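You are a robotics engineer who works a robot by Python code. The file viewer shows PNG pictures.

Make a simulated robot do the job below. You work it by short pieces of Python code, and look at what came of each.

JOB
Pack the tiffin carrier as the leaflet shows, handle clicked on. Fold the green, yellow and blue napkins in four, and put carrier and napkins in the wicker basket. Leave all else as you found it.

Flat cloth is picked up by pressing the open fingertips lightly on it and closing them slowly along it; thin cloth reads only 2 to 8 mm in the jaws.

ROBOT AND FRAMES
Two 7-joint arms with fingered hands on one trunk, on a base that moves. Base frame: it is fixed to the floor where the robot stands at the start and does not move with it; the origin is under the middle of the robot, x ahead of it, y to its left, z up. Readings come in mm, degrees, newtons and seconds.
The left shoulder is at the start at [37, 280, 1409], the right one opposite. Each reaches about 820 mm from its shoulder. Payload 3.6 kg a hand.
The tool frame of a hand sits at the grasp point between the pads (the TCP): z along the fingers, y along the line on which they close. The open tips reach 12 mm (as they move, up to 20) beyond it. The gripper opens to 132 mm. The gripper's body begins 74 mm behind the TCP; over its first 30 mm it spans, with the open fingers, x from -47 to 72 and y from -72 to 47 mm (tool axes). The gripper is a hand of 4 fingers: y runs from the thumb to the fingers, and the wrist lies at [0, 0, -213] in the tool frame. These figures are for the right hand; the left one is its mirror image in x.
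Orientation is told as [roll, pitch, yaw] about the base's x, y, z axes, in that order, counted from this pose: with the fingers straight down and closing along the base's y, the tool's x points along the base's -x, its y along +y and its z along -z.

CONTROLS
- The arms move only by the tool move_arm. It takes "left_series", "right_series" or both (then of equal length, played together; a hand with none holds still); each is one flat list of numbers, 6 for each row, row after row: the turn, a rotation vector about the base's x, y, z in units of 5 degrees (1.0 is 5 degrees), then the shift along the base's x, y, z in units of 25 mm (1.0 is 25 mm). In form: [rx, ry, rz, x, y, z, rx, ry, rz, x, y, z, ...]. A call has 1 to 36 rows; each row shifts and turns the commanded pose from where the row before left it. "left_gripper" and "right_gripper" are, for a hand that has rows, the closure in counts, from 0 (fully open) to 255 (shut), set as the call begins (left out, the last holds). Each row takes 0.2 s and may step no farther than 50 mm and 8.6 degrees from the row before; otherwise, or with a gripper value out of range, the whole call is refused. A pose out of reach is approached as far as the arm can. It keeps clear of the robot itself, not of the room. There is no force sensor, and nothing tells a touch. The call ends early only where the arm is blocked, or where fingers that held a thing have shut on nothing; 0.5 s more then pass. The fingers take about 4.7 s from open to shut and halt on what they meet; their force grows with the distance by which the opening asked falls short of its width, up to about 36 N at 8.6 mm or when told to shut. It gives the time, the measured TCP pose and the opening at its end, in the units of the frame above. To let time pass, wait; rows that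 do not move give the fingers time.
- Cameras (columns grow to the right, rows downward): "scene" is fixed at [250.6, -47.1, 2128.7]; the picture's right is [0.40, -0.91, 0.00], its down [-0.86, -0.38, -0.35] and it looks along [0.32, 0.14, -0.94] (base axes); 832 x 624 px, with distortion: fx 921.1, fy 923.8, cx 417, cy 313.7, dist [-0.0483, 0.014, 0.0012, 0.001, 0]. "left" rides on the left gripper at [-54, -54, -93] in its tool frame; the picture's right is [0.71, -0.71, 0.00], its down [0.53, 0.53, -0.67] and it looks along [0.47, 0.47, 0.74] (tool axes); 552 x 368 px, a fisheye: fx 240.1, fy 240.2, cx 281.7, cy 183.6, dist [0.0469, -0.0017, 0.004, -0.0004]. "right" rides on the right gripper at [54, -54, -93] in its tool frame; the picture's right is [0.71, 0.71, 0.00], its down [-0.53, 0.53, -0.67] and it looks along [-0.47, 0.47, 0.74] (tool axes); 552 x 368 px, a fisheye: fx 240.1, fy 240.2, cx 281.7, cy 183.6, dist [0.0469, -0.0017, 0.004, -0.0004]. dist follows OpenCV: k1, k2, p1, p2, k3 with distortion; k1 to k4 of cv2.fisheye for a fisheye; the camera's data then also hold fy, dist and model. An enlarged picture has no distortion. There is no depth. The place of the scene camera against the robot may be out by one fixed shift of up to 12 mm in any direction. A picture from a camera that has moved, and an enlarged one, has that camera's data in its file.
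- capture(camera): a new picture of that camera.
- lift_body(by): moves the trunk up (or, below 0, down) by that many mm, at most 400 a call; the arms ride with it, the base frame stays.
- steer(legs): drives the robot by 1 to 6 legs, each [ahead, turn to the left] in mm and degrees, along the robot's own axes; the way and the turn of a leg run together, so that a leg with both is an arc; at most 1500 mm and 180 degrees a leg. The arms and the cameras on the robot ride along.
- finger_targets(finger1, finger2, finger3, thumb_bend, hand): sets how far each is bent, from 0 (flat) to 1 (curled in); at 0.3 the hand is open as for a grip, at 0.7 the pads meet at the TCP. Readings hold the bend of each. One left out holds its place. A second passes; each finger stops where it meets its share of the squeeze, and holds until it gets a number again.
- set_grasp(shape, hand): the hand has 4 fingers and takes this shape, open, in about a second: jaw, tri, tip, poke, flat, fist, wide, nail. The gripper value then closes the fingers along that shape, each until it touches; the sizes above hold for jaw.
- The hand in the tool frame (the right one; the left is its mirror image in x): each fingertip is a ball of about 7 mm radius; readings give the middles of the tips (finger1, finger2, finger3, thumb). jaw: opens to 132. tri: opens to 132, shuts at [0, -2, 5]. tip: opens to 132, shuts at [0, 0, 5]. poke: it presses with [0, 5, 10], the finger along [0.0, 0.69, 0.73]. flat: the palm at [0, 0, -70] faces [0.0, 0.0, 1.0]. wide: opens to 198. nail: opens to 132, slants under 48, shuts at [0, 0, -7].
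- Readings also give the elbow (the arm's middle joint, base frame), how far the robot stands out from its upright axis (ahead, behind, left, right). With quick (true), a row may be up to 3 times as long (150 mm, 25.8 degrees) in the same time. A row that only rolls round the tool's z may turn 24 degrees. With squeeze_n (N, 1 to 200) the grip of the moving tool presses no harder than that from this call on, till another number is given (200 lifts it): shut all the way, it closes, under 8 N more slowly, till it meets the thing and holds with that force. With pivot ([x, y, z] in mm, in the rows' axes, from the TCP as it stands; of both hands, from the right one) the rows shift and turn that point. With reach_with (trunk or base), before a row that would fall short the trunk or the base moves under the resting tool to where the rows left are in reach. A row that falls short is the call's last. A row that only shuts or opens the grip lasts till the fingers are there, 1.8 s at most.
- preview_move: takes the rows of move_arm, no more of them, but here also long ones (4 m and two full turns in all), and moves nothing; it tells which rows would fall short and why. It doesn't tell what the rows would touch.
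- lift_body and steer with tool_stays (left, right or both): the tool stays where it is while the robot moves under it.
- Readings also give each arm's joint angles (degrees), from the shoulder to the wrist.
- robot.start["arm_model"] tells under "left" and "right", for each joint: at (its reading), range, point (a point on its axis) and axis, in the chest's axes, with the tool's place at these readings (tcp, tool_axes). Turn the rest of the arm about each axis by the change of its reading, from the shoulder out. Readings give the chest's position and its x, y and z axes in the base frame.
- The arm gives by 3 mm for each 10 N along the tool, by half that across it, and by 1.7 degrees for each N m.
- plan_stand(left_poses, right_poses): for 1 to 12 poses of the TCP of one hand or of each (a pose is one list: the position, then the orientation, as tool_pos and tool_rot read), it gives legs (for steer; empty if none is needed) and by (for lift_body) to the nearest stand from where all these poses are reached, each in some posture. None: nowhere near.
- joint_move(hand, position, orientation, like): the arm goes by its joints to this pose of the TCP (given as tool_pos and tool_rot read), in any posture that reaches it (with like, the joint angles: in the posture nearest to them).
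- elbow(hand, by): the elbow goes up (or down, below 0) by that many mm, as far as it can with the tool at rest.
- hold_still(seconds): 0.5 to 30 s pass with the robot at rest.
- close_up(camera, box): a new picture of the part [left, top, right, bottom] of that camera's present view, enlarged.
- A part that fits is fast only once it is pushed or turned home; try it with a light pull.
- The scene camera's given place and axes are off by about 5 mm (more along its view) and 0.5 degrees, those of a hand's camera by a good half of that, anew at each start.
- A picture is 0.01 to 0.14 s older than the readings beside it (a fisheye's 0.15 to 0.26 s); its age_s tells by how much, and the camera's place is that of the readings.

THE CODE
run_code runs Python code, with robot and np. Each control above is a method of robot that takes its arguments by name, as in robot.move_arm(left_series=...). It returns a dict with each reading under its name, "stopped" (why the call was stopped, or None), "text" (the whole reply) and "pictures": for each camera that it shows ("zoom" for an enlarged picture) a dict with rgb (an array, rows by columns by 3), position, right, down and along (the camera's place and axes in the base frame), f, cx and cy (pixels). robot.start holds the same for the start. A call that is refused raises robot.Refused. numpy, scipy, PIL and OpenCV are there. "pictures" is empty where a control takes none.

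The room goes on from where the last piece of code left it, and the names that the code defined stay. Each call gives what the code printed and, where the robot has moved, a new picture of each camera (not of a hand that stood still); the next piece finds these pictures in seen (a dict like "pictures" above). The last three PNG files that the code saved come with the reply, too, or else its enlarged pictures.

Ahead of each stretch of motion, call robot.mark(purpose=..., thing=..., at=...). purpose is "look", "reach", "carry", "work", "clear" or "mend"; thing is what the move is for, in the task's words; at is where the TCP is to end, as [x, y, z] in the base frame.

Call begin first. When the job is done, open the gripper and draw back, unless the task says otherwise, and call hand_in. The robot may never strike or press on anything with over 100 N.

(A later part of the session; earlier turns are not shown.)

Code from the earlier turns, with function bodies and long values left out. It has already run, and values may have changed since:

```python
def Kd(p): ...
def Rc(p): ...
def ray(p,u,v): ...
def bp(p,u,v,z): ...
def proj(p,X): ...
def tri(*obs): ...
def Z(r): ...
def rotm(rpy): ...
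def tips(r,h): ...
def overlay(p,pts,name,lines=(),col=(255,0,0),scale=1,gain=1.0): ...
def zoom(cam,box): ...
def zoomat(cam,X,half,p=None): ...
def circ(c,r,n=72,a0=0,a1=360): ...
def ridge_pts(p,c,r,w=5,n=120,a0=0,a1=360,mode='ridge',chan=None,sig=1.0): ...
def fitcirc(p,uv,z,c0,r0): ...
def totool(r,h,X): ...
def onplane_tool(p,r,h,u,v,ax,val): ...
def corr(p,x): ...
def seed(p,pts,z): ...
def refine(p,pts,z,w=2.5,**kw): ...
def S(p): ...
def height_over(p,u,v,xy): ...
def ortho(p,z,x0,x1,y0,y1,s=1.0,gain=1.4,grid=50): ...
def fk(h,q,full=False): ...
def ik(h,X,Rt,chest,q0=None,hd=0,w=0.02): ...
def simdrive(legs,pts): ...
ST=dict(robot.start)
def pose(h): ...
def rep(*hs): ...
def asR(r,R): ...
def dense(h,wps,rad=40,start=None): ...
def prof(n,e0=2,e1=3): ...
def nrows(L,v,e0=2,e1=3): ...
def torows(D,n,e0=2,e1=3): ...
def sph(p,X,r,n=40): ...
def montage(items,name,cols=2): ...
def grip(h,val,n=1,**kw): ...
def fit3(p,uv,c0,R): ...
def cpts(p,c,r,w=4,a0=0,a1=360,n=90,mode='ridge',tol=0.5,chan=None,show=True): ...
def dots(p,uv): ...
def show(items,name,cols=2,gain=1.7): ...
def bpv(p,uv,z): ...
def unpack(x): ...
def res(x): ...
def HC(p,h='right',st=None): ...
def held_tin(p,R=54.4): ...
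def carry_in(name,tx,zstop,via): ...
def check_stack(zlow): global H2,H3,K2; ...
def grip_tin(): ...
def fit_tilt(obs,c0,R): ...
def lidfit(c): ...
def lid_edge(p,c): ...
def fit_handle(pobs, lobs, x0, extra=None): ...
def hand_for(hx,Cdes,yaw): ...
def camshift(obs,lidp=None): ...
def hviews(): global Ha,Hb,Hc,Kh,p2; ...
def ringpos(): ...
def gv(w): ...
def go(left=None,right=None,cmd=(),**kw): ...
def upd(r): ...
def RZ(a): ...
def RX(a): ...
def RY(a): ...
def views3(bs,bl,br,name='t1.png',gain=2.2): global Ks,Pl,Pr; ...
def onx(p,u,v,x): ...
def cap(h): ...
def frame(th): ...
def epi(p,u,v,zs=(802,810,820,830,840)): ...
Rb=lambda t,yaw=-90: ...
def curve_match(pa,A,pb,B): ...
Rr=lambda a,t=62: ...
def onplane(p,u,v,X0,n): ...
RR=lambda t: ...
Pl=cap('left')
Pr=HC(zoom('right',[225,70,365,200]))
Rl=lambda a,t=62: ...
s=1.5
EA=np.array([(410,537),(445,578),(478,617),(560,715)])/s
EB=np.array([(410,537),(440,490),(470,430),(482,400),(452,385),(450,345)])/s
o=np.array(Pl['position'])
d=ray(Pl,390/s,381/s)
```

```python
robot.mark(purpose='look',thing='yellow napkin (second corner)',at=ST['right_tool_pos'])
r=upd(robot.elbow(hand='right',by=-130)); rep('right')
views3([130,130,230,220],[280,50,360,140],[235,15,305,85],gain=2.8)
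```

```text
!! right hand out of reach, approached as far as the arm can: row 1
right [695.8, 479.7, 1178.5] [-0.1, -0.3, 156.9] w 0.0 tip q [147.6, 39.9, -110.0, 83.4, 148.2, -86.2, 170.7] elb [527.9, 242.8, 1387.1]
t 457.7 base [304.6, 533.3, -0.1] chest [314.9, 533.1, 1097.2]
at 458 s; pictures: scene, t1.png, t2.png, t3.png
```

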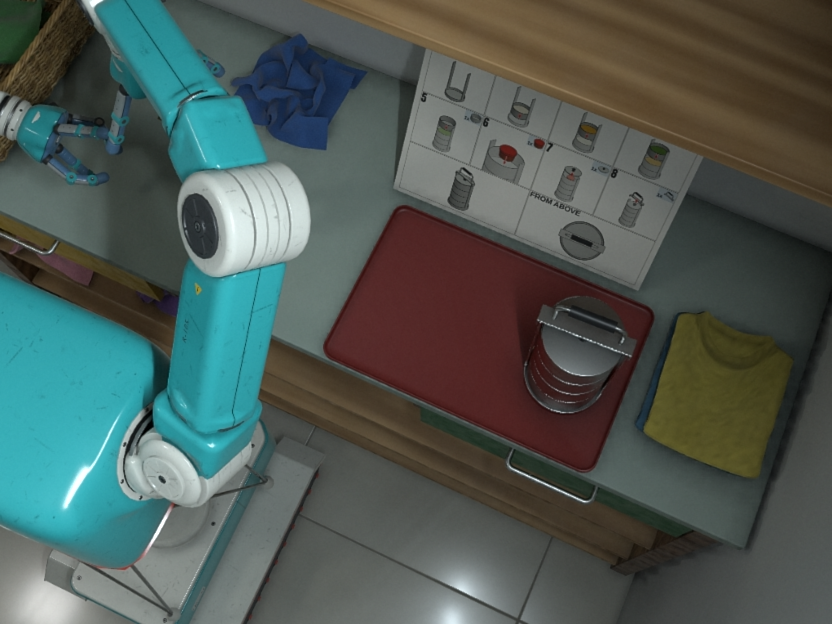

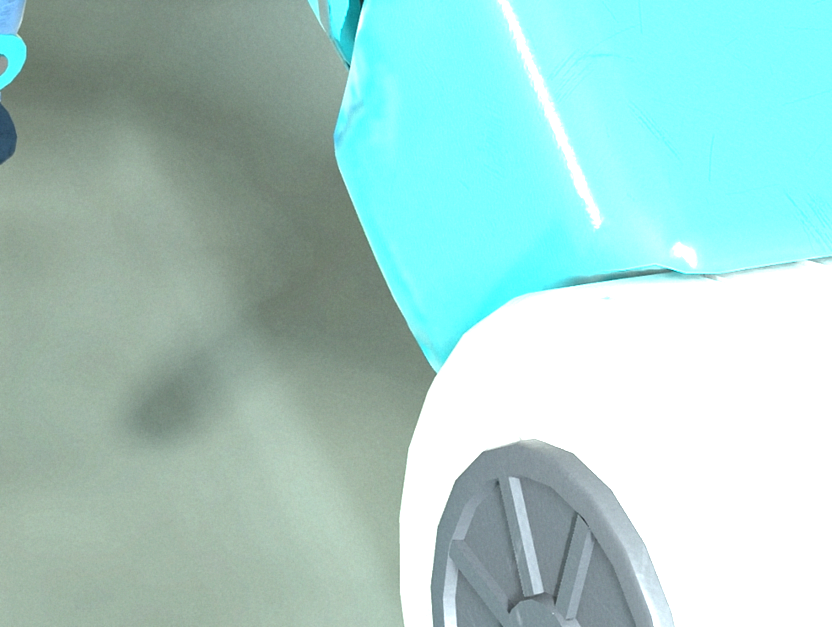

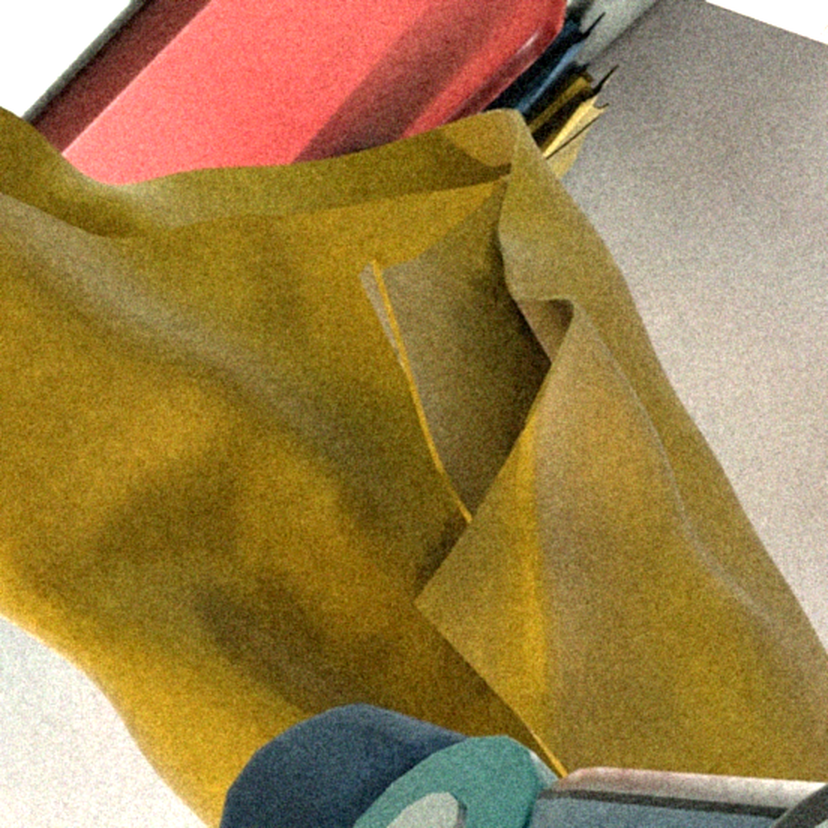

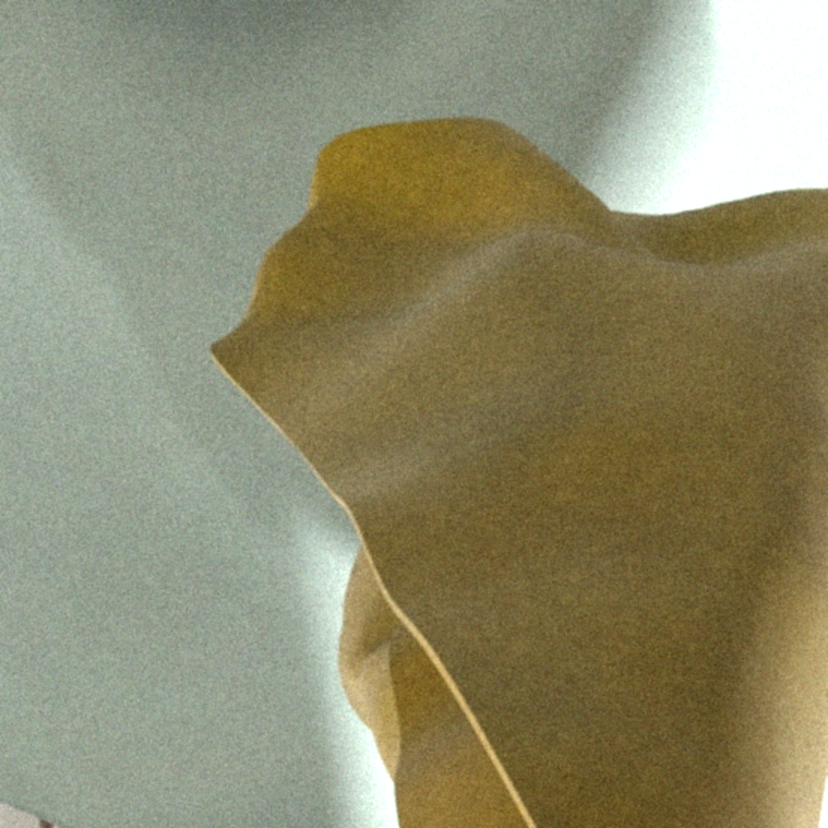

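```python
Rg=Rl(52,64)
go(left=[((672,566,965),Rg),((720,528,957),Rg)],v=22,dry=True)
q=ik('left',np.array([720,528,957.]),Rg,np.array([314.5,533,1099]),q0=np.array(ST['left_joint angles'])); print(np.round(q[0]),q[1],q[2])
```

```text
left hand would fall short: row 8, 9, 10, 11 (row 8: joint 3, 4 at its end (1 is at the shoulder); short by 7.0 mm and 4.0 degrees; another posture of the arm reaches the last pose; with reach_with the robot looks for a place from which the rows are in reach)
left fingertips at the last pose, as now bent (base frame): [[679.0, 560.0, 875.0], [709.0, 507.0, 955.0], [747.0, 507.0, 1047.0], [738.0, 544.0, 955.0]] 16
[ 90.  41. -94. 136.  12. -69.  11.] 0.02560063555646457 [[ 333.2  747.6 1100.5]
 [ 353.2  809.7 1119.6]
 [ 438.7  846.3 1130.3]
 [ 650.1  906.9 1145.5]
 [ 642.5  816.6 1111.9]
 [ 569.2  645.8 1050.3]
 [ 608.1  615.4 1026.2]]
at 459 s; pictures: scene
```

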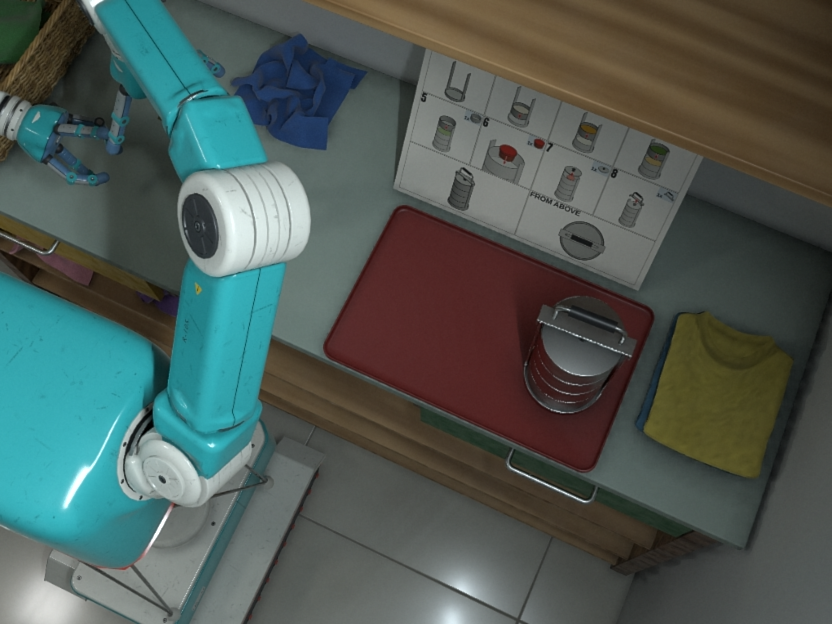

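```python
Rg=Rl(35,62)
go(left=[((688,572,962),Rg),((720,528,957),Rg)],v=22,dry=True)
```

```text
every row is in reach
left fingertips at the last pose, as now bent (base frame): [[689.0, 573.0, 878.0], [704.0, 511.0, 955.0], [741.0, 497.0, 1046.0], [741.0, 538.0, 955.0]] 12
at 459 s; pictures: scene
```

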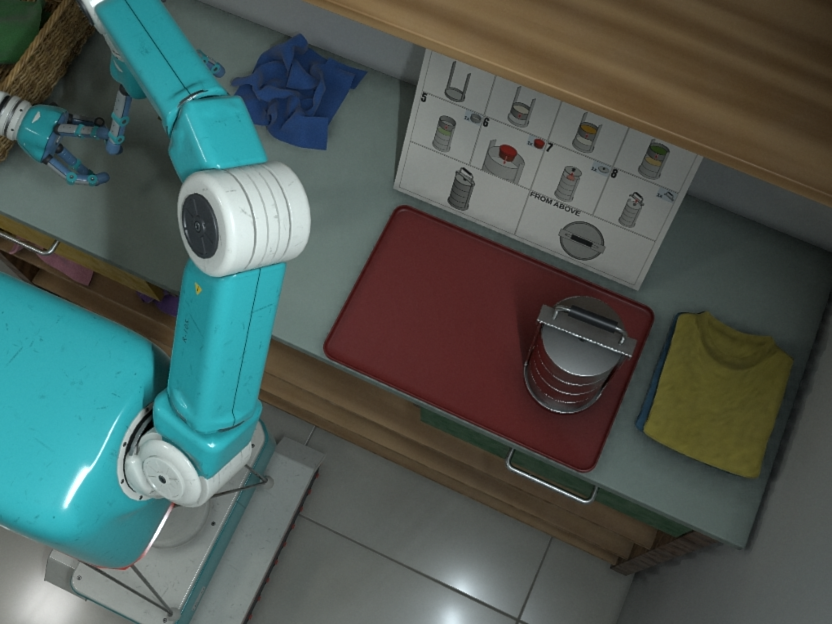

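```python
Pl_old=Pl
Rg=Rl(35,68)@RZ(-15)
r=go(left=[((690,570,960),Rg)],v=20,lg=gv(28)); rep('left')
views3([130,130,230,220],[225,70,365,200],[215,0,325,100],gain=2.6); print(np.round(tips(ST,'left')))
```

```text
left [689.8, 570.9, 959.9] [31.7, 63.2, 160.0] w 28.1 tip q [102.0, 57.9, -112.4, 143.1, -12.7, -45.2, 38.3] elb [610.1, 970.9, 1202.1]
t 461.3 base [304.6, 533.3, -0.1] chest [314.7, 532.9, 1097.6]
[[ 647.  589.  880.]
 [ 678.  554.  962.]
 [ 726.  563. 1049.]
 [ 708.  581.  952.]]
at 461 s; pictures: scene, left, t1.png, t2.png, t3.png
```

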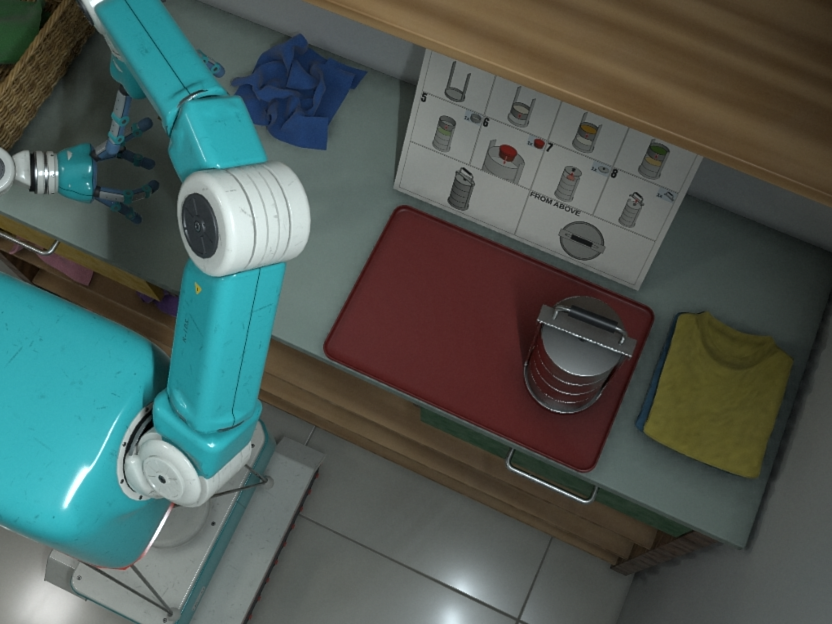

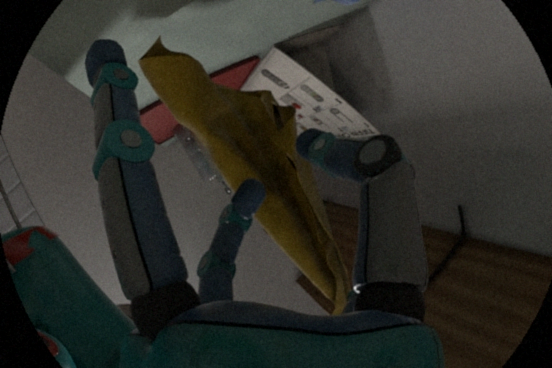

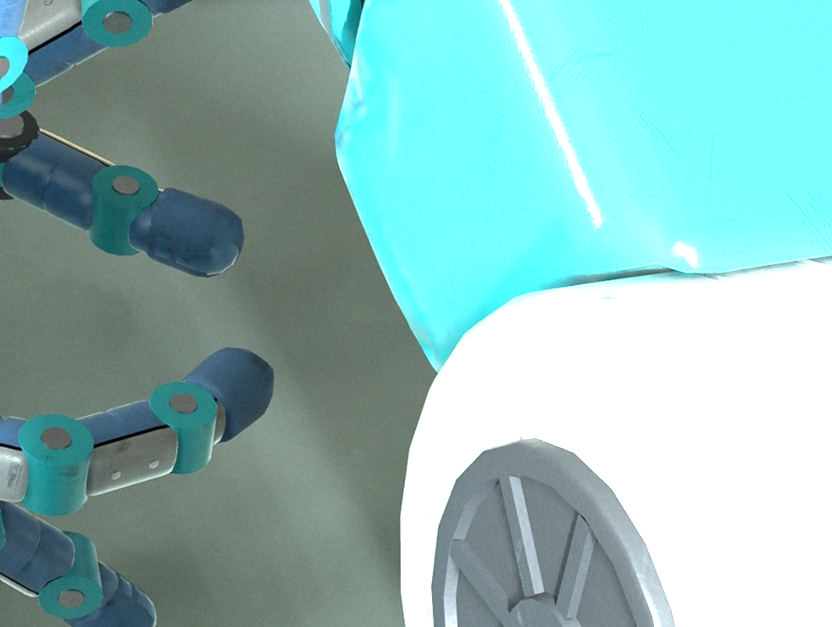

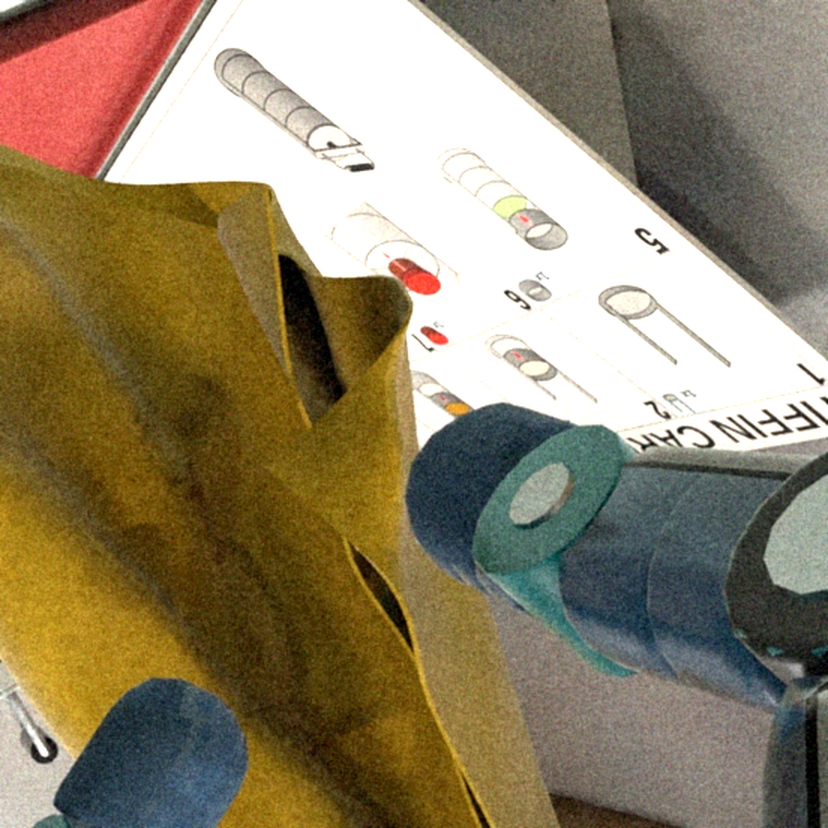

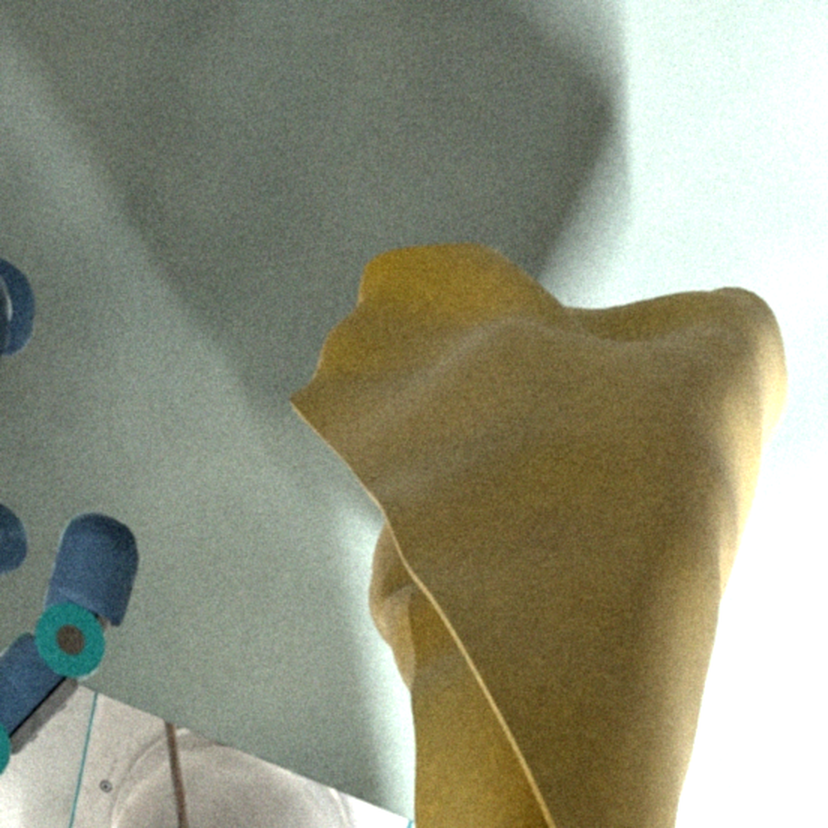

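```python
s=1.5
P3=HC(zoom('left',[255,105,315,175]),'left'); overlay(P3,[],'t1.png',gain=4,scale=1.5)
print('outer',tri((Pl_old,415/s,601/s),(Pl,265/s,463/s)),tri((Pl_old,415/s,601/s),(Pl,265/s,463/s),(Pr,290/s,399/s)))
print('inner tip',tri((Pl_old,375/s,262/s),(Pl,271/s,185/s)))
EI=np.array([(271,185),(277,270),(288,370),(310,428),(345,520),(410,625)])/s
for t in curve_match(Pl_old,np.array([(400,350),(437,463),(470,520)])/s,Pl,EI): print('I',t)
EA=np.array([(265,463),(345,540),(380,600),(410,650),(440,730)])/s
for t in curve_match(Pl_old,np.array([(465,660),(520,720),(563,775)])/s,Pl,EA): print('A',t)
EB=np.array([(265,463),(310,428),(345,395),(408,320),(400,280)])/s
for t in curve_match(Pl_old,np.array([(470,525),(520,440),(552,365),(575,305)])/s,Pl,EB): print('B',t)
```

```text
outer (array([712.2, 509.6, 946.8]), [0.2, 0.2]) (array([707.8, 529.9, 946.3]), [5.8, 2.2, 4.2])
inner tip (array([732.1, 509.1, 913.8]), [0.4, 0.4])
I (array([728.4, 508.1, 922.8]), [0.1, 0.1])
I (array([723.9, 505. , 935.8]), [0.0, 0.0])
I (array([722.9, 504. , 943.7]), [0.1, 0.1])
A (array([713.1, 517.5, 956. ]), [0.1, 0.1])
A (array([714. , 520.1, 965.7]), [0.1, 0.1])
A (array([714.1, 521.3, 974.1]), [0.0, 0.0])
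B (array([722.8, 514.4, 944.2]), [0.0, 0.0])
B (array([732.8, 518. , 940.4]), [0.0, 0.0])
B (array([740.4, 513.3, 936.3]), [0.0, 0.0])
B (array([746.8, 502. , 932.9]), [0.6, 0.6])
at 461 s; pictures: t1.png
```

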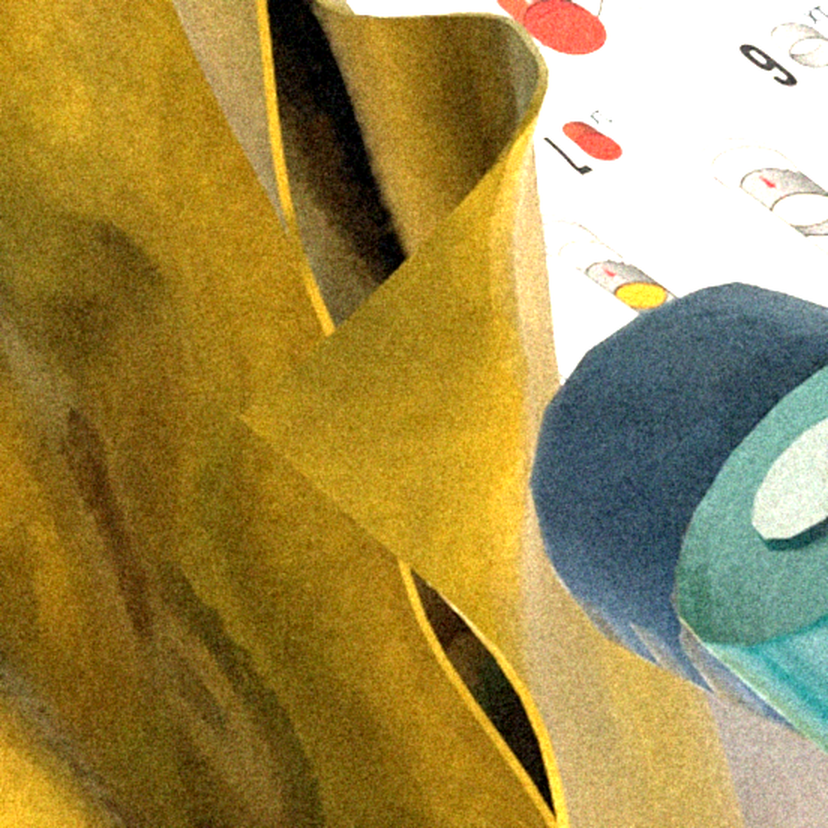

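```python
Pr=HC(zoom('right',[170,0,310,120])); T=tips(ST,'left')
overlay(Pr,list(T),'t3.png',gain=2.8,scale=1.5); print(np.round(proj(Pr,np.array(T))*1.5))
```

```text
[[301. 460.]
 [380. 467.]
 [276. 257.]
 [298. 269.]]
at 461 s; pictures: t3.png
```

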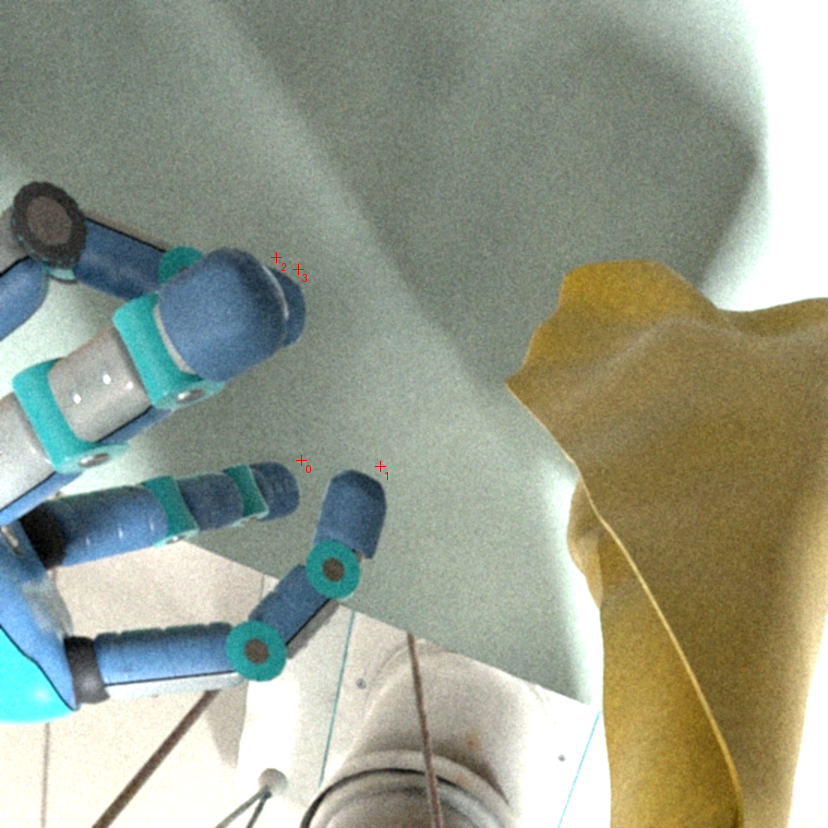

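```python
s=1.5
c=tri((Pl_old,415/s,601/s),(Pl,265/s,463/s),(Pr,531/s,353/s)); print(c)
print(np.round(bp(Pr,531/s,353/s,947),1), [np.round(bp(Pr,(u_+25)/s,(v_-28)/s,z)) for u_,v_,z in [(545,425,965),(580,470,985),(532,335,944),(560,300,940)]])
```

```text
(array([710.8, 525.5, 946.1]), [2.5, 3.5, 1.5])
[711.8 526.7 947. ] [array([710., 515., 965.]), array([708., 504., 985.]), array([723., 524., 944.]), array([731., 520., 940.])]
at 461 s; pictures: none, as the robot has not moved
```

```python
c=onplane(Pl,265/s,463/s,np.array([0,523,0.]),np.array([0,1.,0])); print(c)
G=c+np.array([8,0,8.])-Rg[:,2]*4.5; print(G)
r=go(left=[(G,Rg)],v=11); rep('left')
views3([130,130,230,220],[225,90,345,210],[215,5,315,105],gain=3); print(np.round(tips(ST,'left')))
```

```text
[708.  523.  945.7]
[713.6 526.4 955.4]
left [713.4, 526.4, 955.2] [33.5, 63.8, 161.0] w 28.1 tip q [102.0, 48.9, -109.6, 134.7, -10.5, -45.1, 40.2] elb [634.0, 929.0, 1194.0]
t 463.3 base [304.6, 533.3, -0.1] chest [314.7, 533.1, 1097.4]
[[ 671.  544.  874.]
 [ 701.  509.  958.]
 [ 749.  519. 1044.]
 [ 732.  536.  948.]]
at 463 s; pictures: scene, left, t1.png, t2.png, t3.png
```

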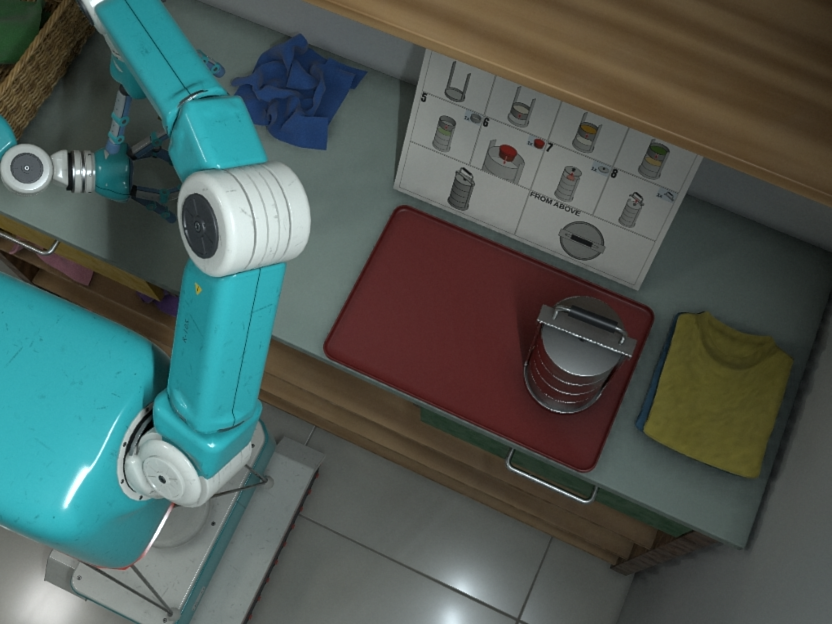

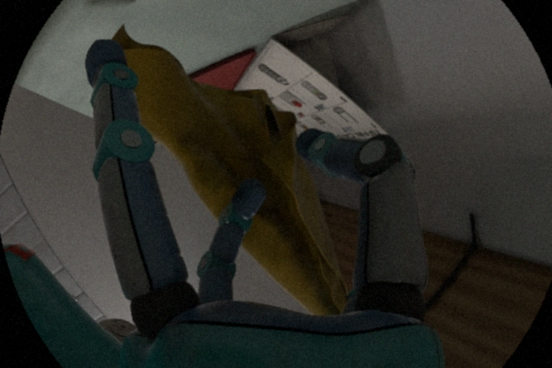

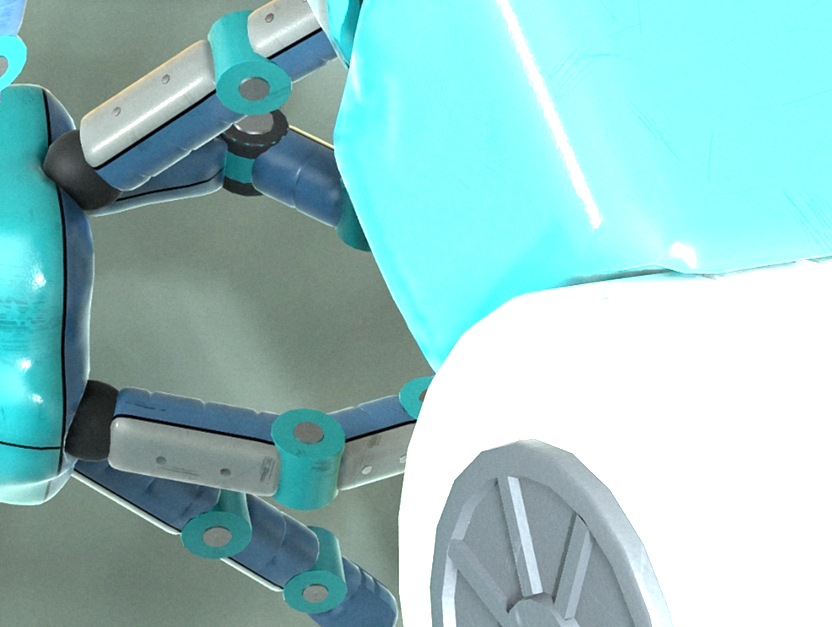

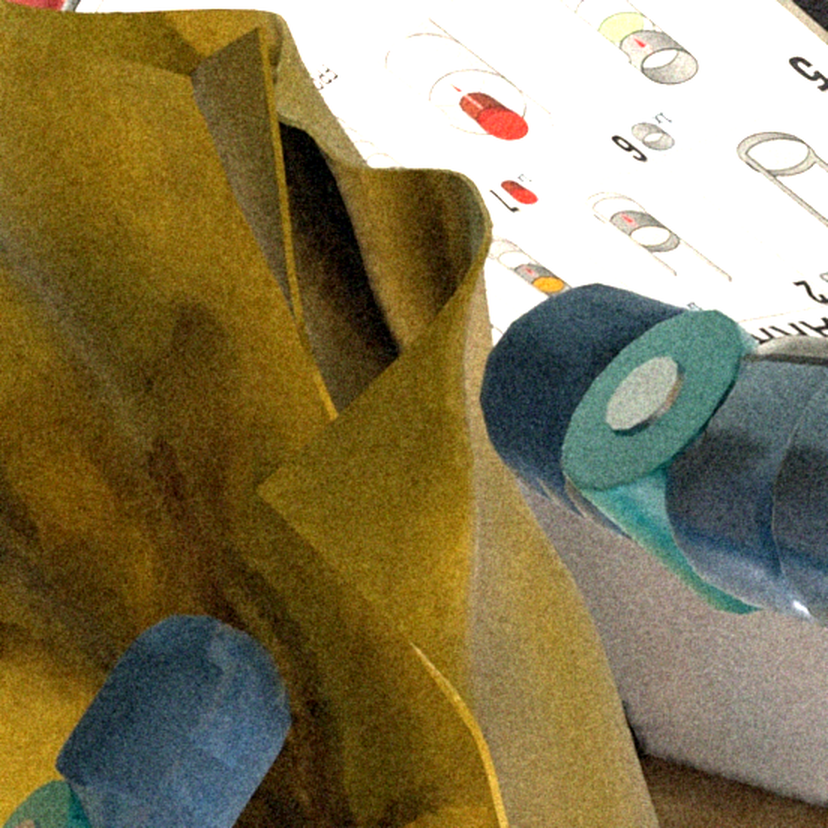

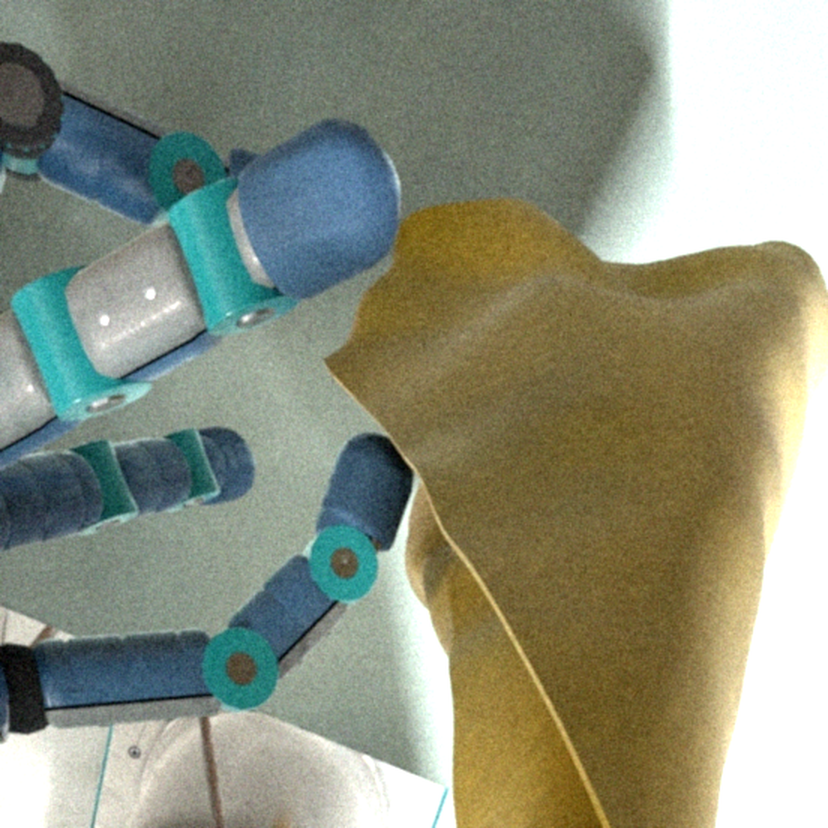

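```python
G2=G+np.array([3,-6,0.])
r=go(left=[(G2,Rg)],v=8); 
r=grip('left',255,squeeze_n=25); rep('left')
views3([130,130,230,220],[225,90,345,210],[215,5,315,105],gain=3)
```

```text
left [716.7, 520.0, 956.0] [31.9, 63.8, 160.1] w 0.5 tip q [103.0, 47.4, -109.4, 133.7, -8.5, -45.8, 39.8] elb [637.2, 919.0, 1198.0]
t 465.9 base [304.6, 533.3, -0.1] chest [314.8, 533.2, 1097.4]
at 466 s; pictures: scene, left, t1.png, t2.png, t3.png
```

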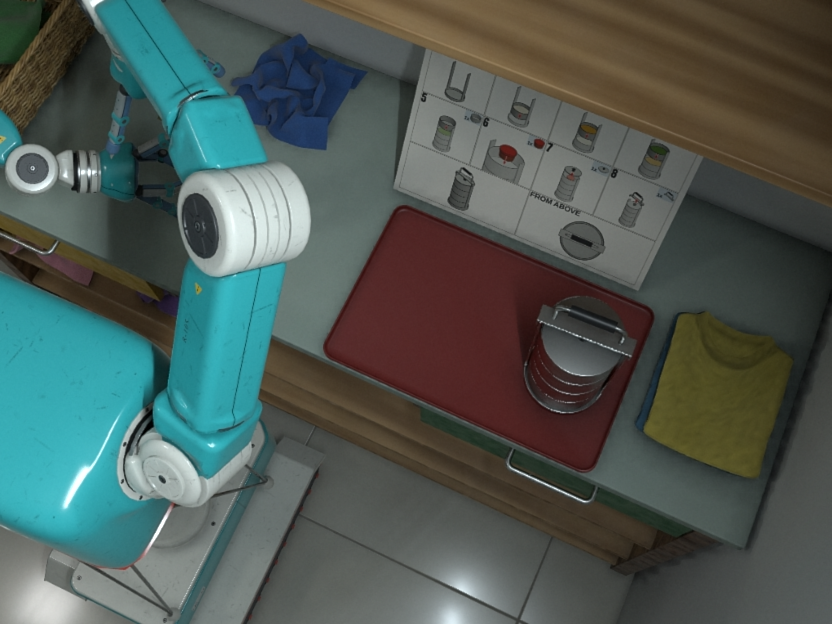

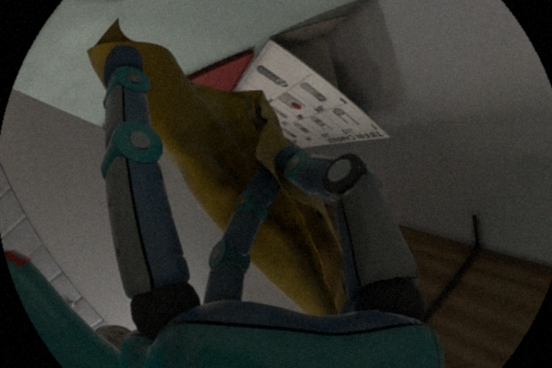

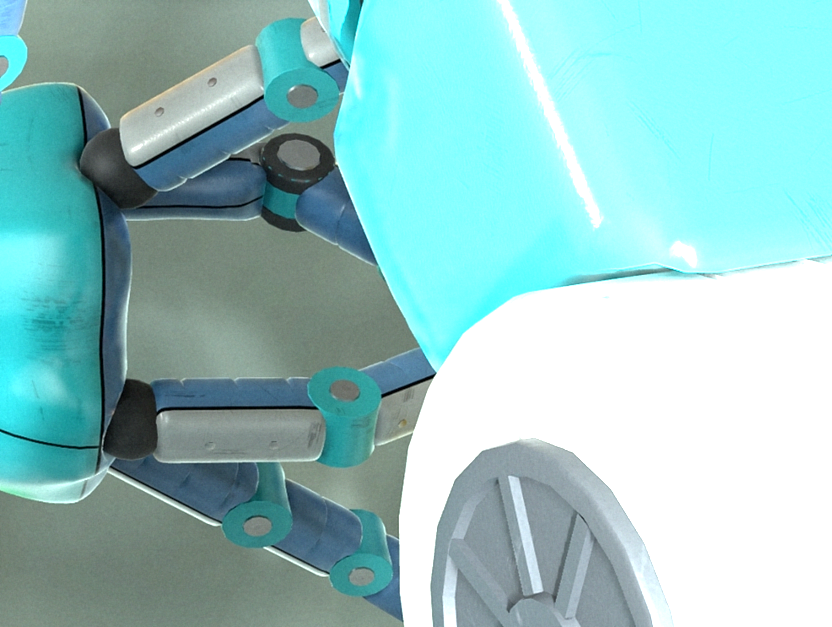

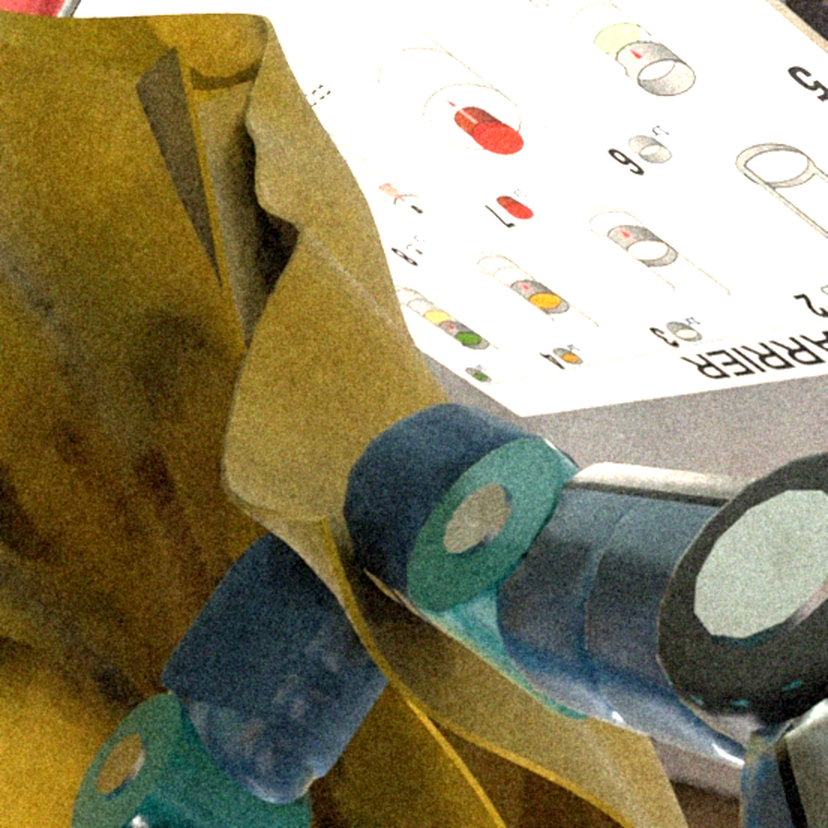

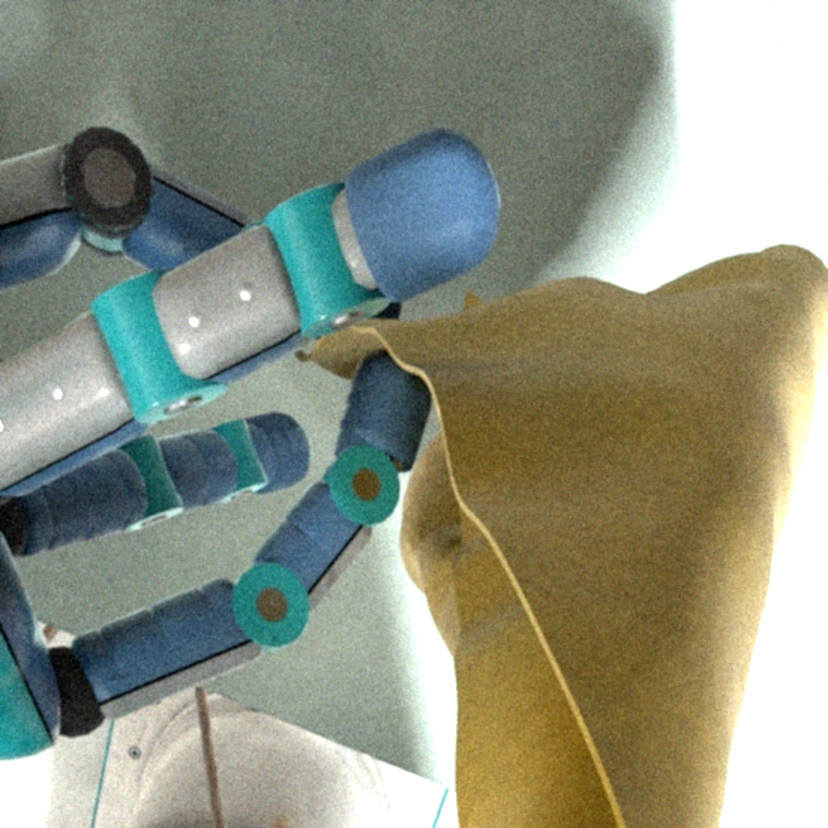

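```python
robot.mark(purpose='work',thing='yellow napkin (spread it out)',at=[868,658,884])
Lp=[((695,590,1005),Rl(15,42)),((640,655,1105),Rl(0,0))]
Rp=[((672,450,1150),[0,0,-145]),((640,414,1105),[0,0,-90])]
Ds={h:dense(h,w,40) for h,w in (('left',Lp),('right',Rp))}
n=20; rows={h:torows(D,n,2,3) for h,D in Ds.items()}
P={h:np.array(ST[h+'_tool_pos'])+np.cumsum(rows[h][:,3:]*25,0) for h in rows}
print(np.round(np.linalg.norm(P['left']-P['right'],axis=1)))
r=go(left=Lp,right=Rp,v=22,squeeze_n=25); rep('left','right')
views3([0,60,330,330],[130,0,460,280],[130,0,460,280])
```

```text
[225. 221. 215. 210. 207. 204. 202. 202. 201. 200. 198. 198. 200. 204. 209. 217. 225. 233. 238. 241.]
left [639.6, 654.7, 1104.7] [0.2, 0.0, 89.9] w 0.0 tip q [160.2, 48.8, -128.8, 113.0, -27.3, 65.5, 53.6] elb [467.0, 867.1, 1414.9]
right [639.8, 413.5, 1104.9] [0.0, 0.4, -90.1] w 0.0 tip q [127.8, 58.0, -86.2, 113.7, 129.2, -85.3, 79.1] elb [561.0, 133.0, 1323.1]
t 472.5 base [304.6, 533.3, -0.1] chest [314.6, 533.1, 1097.7]
at 473 s; pictures: scene, right, left, t1.png, t2.png, t3.png
```

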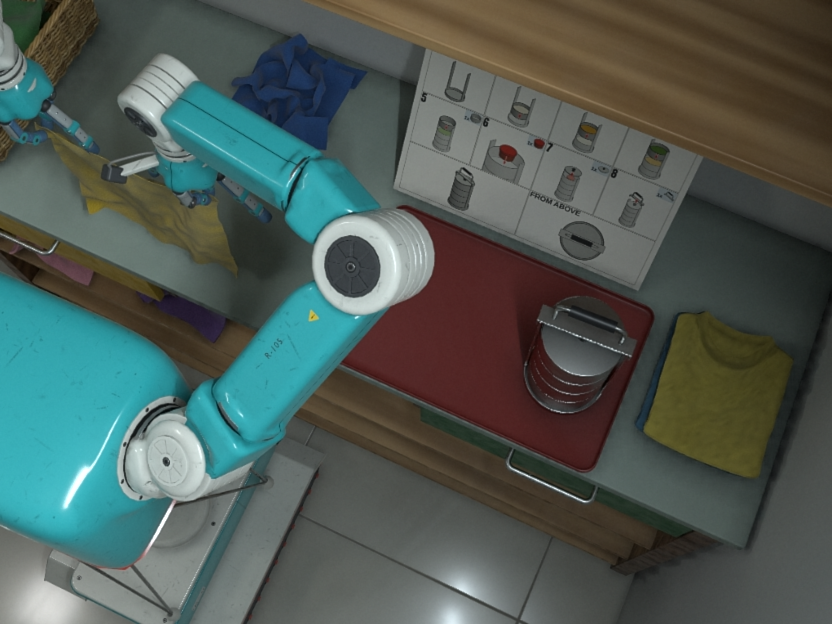

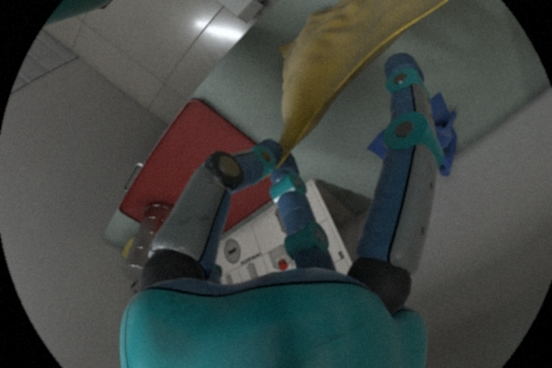

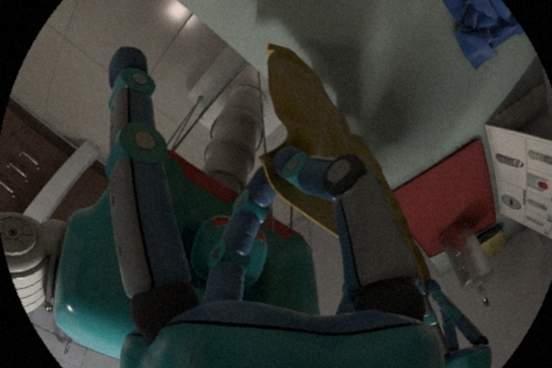

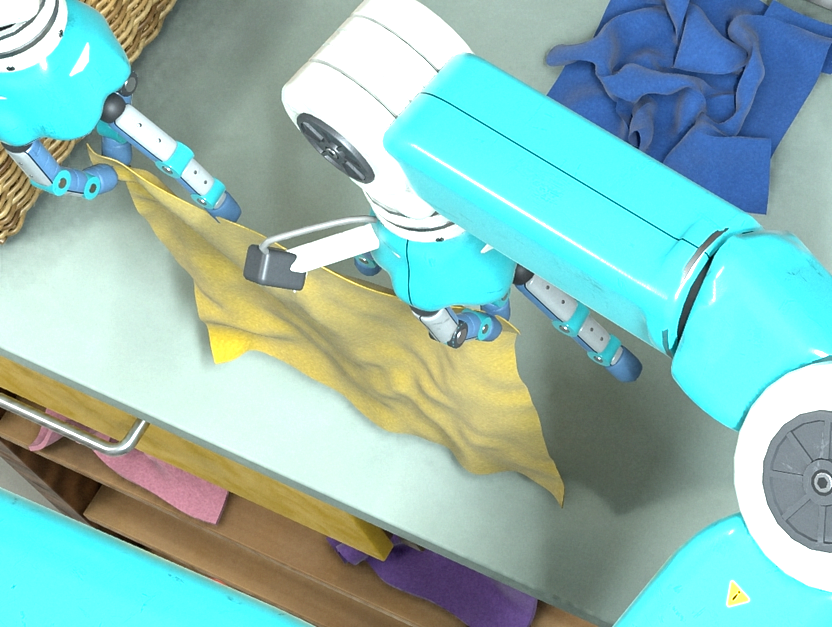

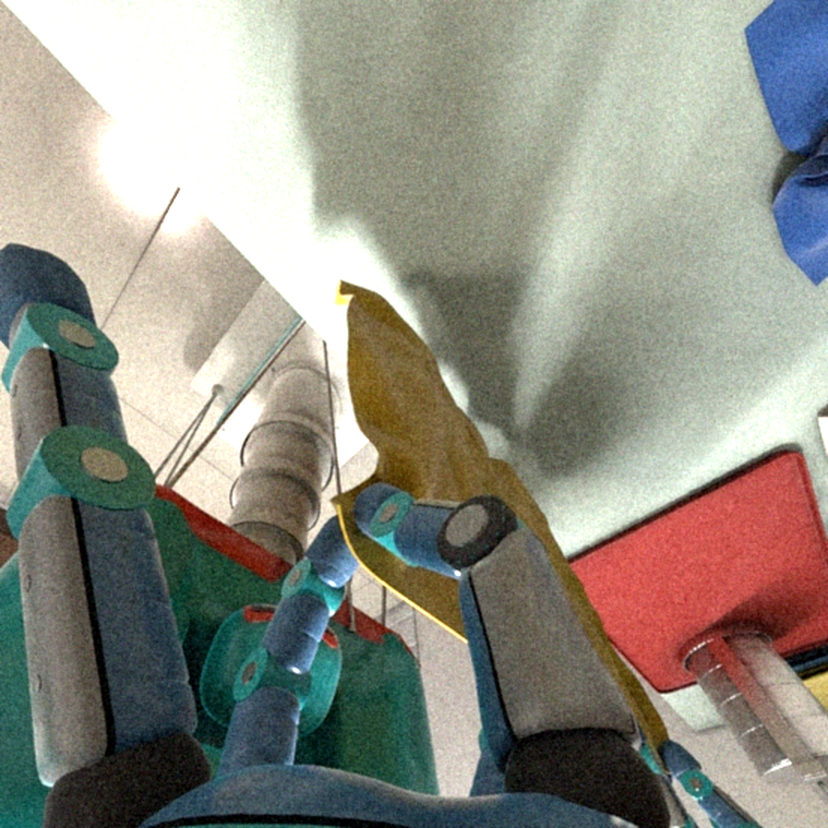

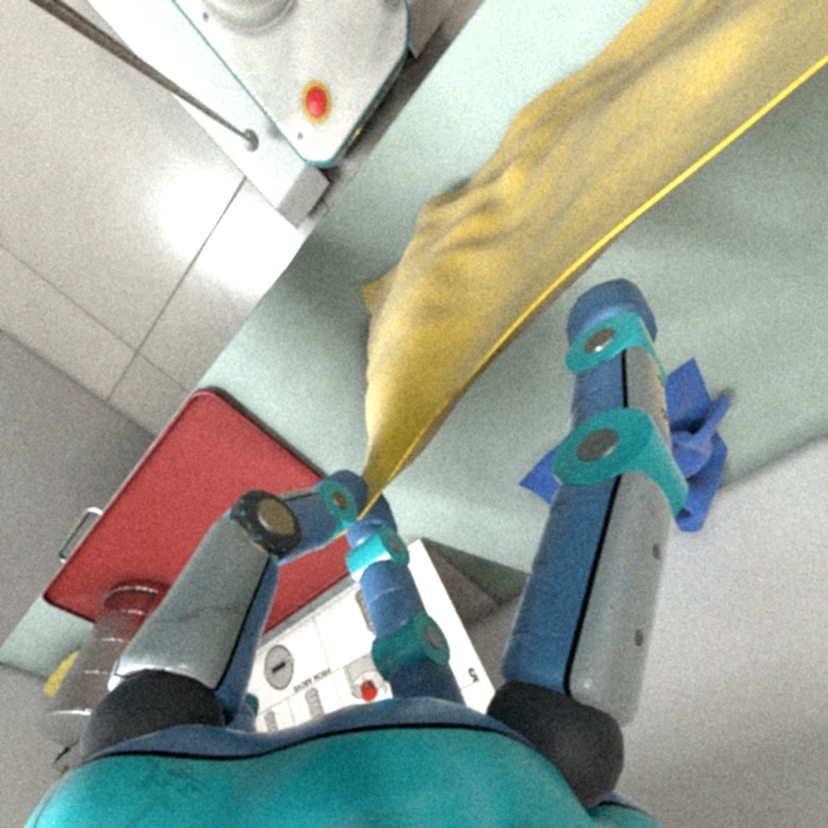

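```python
rep('left','right')
import inspect
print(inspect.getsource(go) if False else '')
p=robot.capture(camera='scene')['pictures']['scene']
from PIL import Image
Image.fromarray(p['rgb']).save('s.png')
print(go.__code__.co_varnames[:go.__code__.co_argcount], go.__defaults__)
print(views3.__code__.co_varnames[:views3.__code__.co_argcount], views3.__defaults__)
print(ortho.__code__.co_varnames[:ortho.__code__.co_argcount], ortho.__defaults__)
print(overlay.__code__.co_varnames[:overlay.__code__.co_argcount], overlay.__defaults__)
print(frame(0),frame(10))
```

```text
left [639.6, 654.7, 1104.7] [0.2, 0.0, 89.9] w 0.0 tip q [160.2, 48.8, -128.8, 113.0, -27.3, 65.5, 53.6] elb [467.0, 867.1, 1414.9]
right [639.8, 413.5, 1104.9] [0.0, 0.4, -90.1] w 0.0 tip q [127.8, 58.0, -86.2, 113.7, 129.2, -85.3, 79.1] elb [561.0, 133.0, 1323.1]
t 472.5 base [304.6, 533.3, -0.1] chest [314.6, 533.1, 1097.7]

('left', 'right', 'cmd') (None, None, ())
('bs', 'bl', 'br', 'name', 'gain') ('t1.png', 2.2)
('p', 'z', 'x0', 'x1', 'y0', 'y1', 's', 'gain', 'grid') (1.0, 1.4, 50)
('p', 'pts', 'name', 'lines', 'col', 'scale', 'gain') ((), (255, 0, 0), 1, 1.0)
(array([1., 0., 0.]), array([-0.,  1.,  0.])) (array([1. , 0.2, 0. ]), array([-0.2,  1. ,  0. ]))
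at 476 s; pictures: s.png
```

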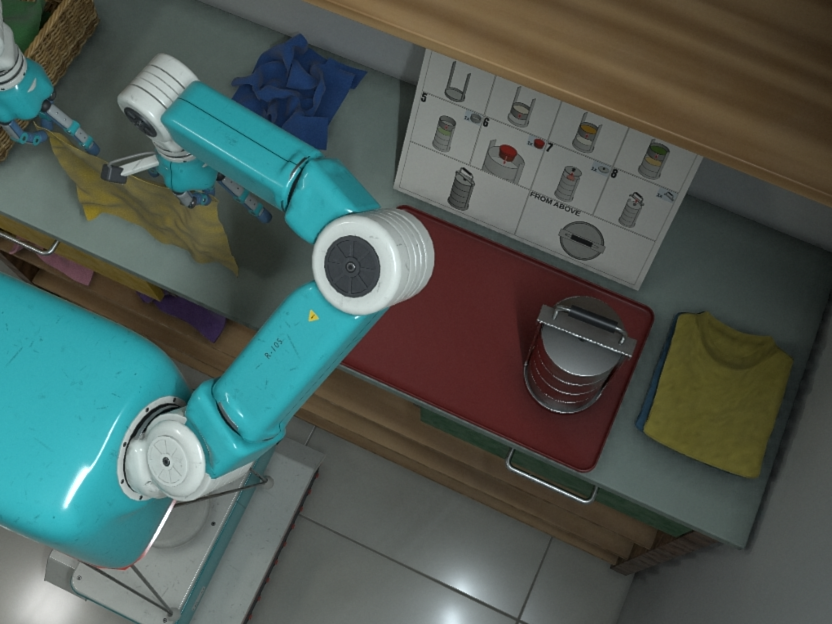

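```python
robot.mark(purpose='work',thing='yellow napkin',at=[868,659,884])
r=go(left=[((645,658,1078),None),((720,659,1010),None),((868,659,884),Rl(0,0))], right=[((645,413,1078),None),((720,413,1010),None),((868,413,884),Rr(0,0))], v=20,rad=50,squeeze_n=25)
rep('left','right')
Ks=robot.capture(camera='scene')['pictures']['scene']
ortho(Ks,803,560,1000,340,760,2.0).save('o.png')
```

```text
left [868.4, 658.5, 884.0] [0.1, -0.1, 90.1] w 0.0 tip q [112.1, 28.4, -122.7, 65.8, -46.2, 62.0, 40.3] elb [651.8, 812.0, 1217.1]
right [868.1, 412.8, 883.2] [0.2, -0.4, -90.0] w 0.0 tip q [100.1, 32.4, -98.1, 66.0, 109.7, -74.3, 49.2] elb [661.8, 221.1, 1166.9]
t 480.5 base [304.6, 533.3, -0.1] chest [315.4, 533.0, 1096.9]
at 481 s; pictures: scene, right, left, o.png
```

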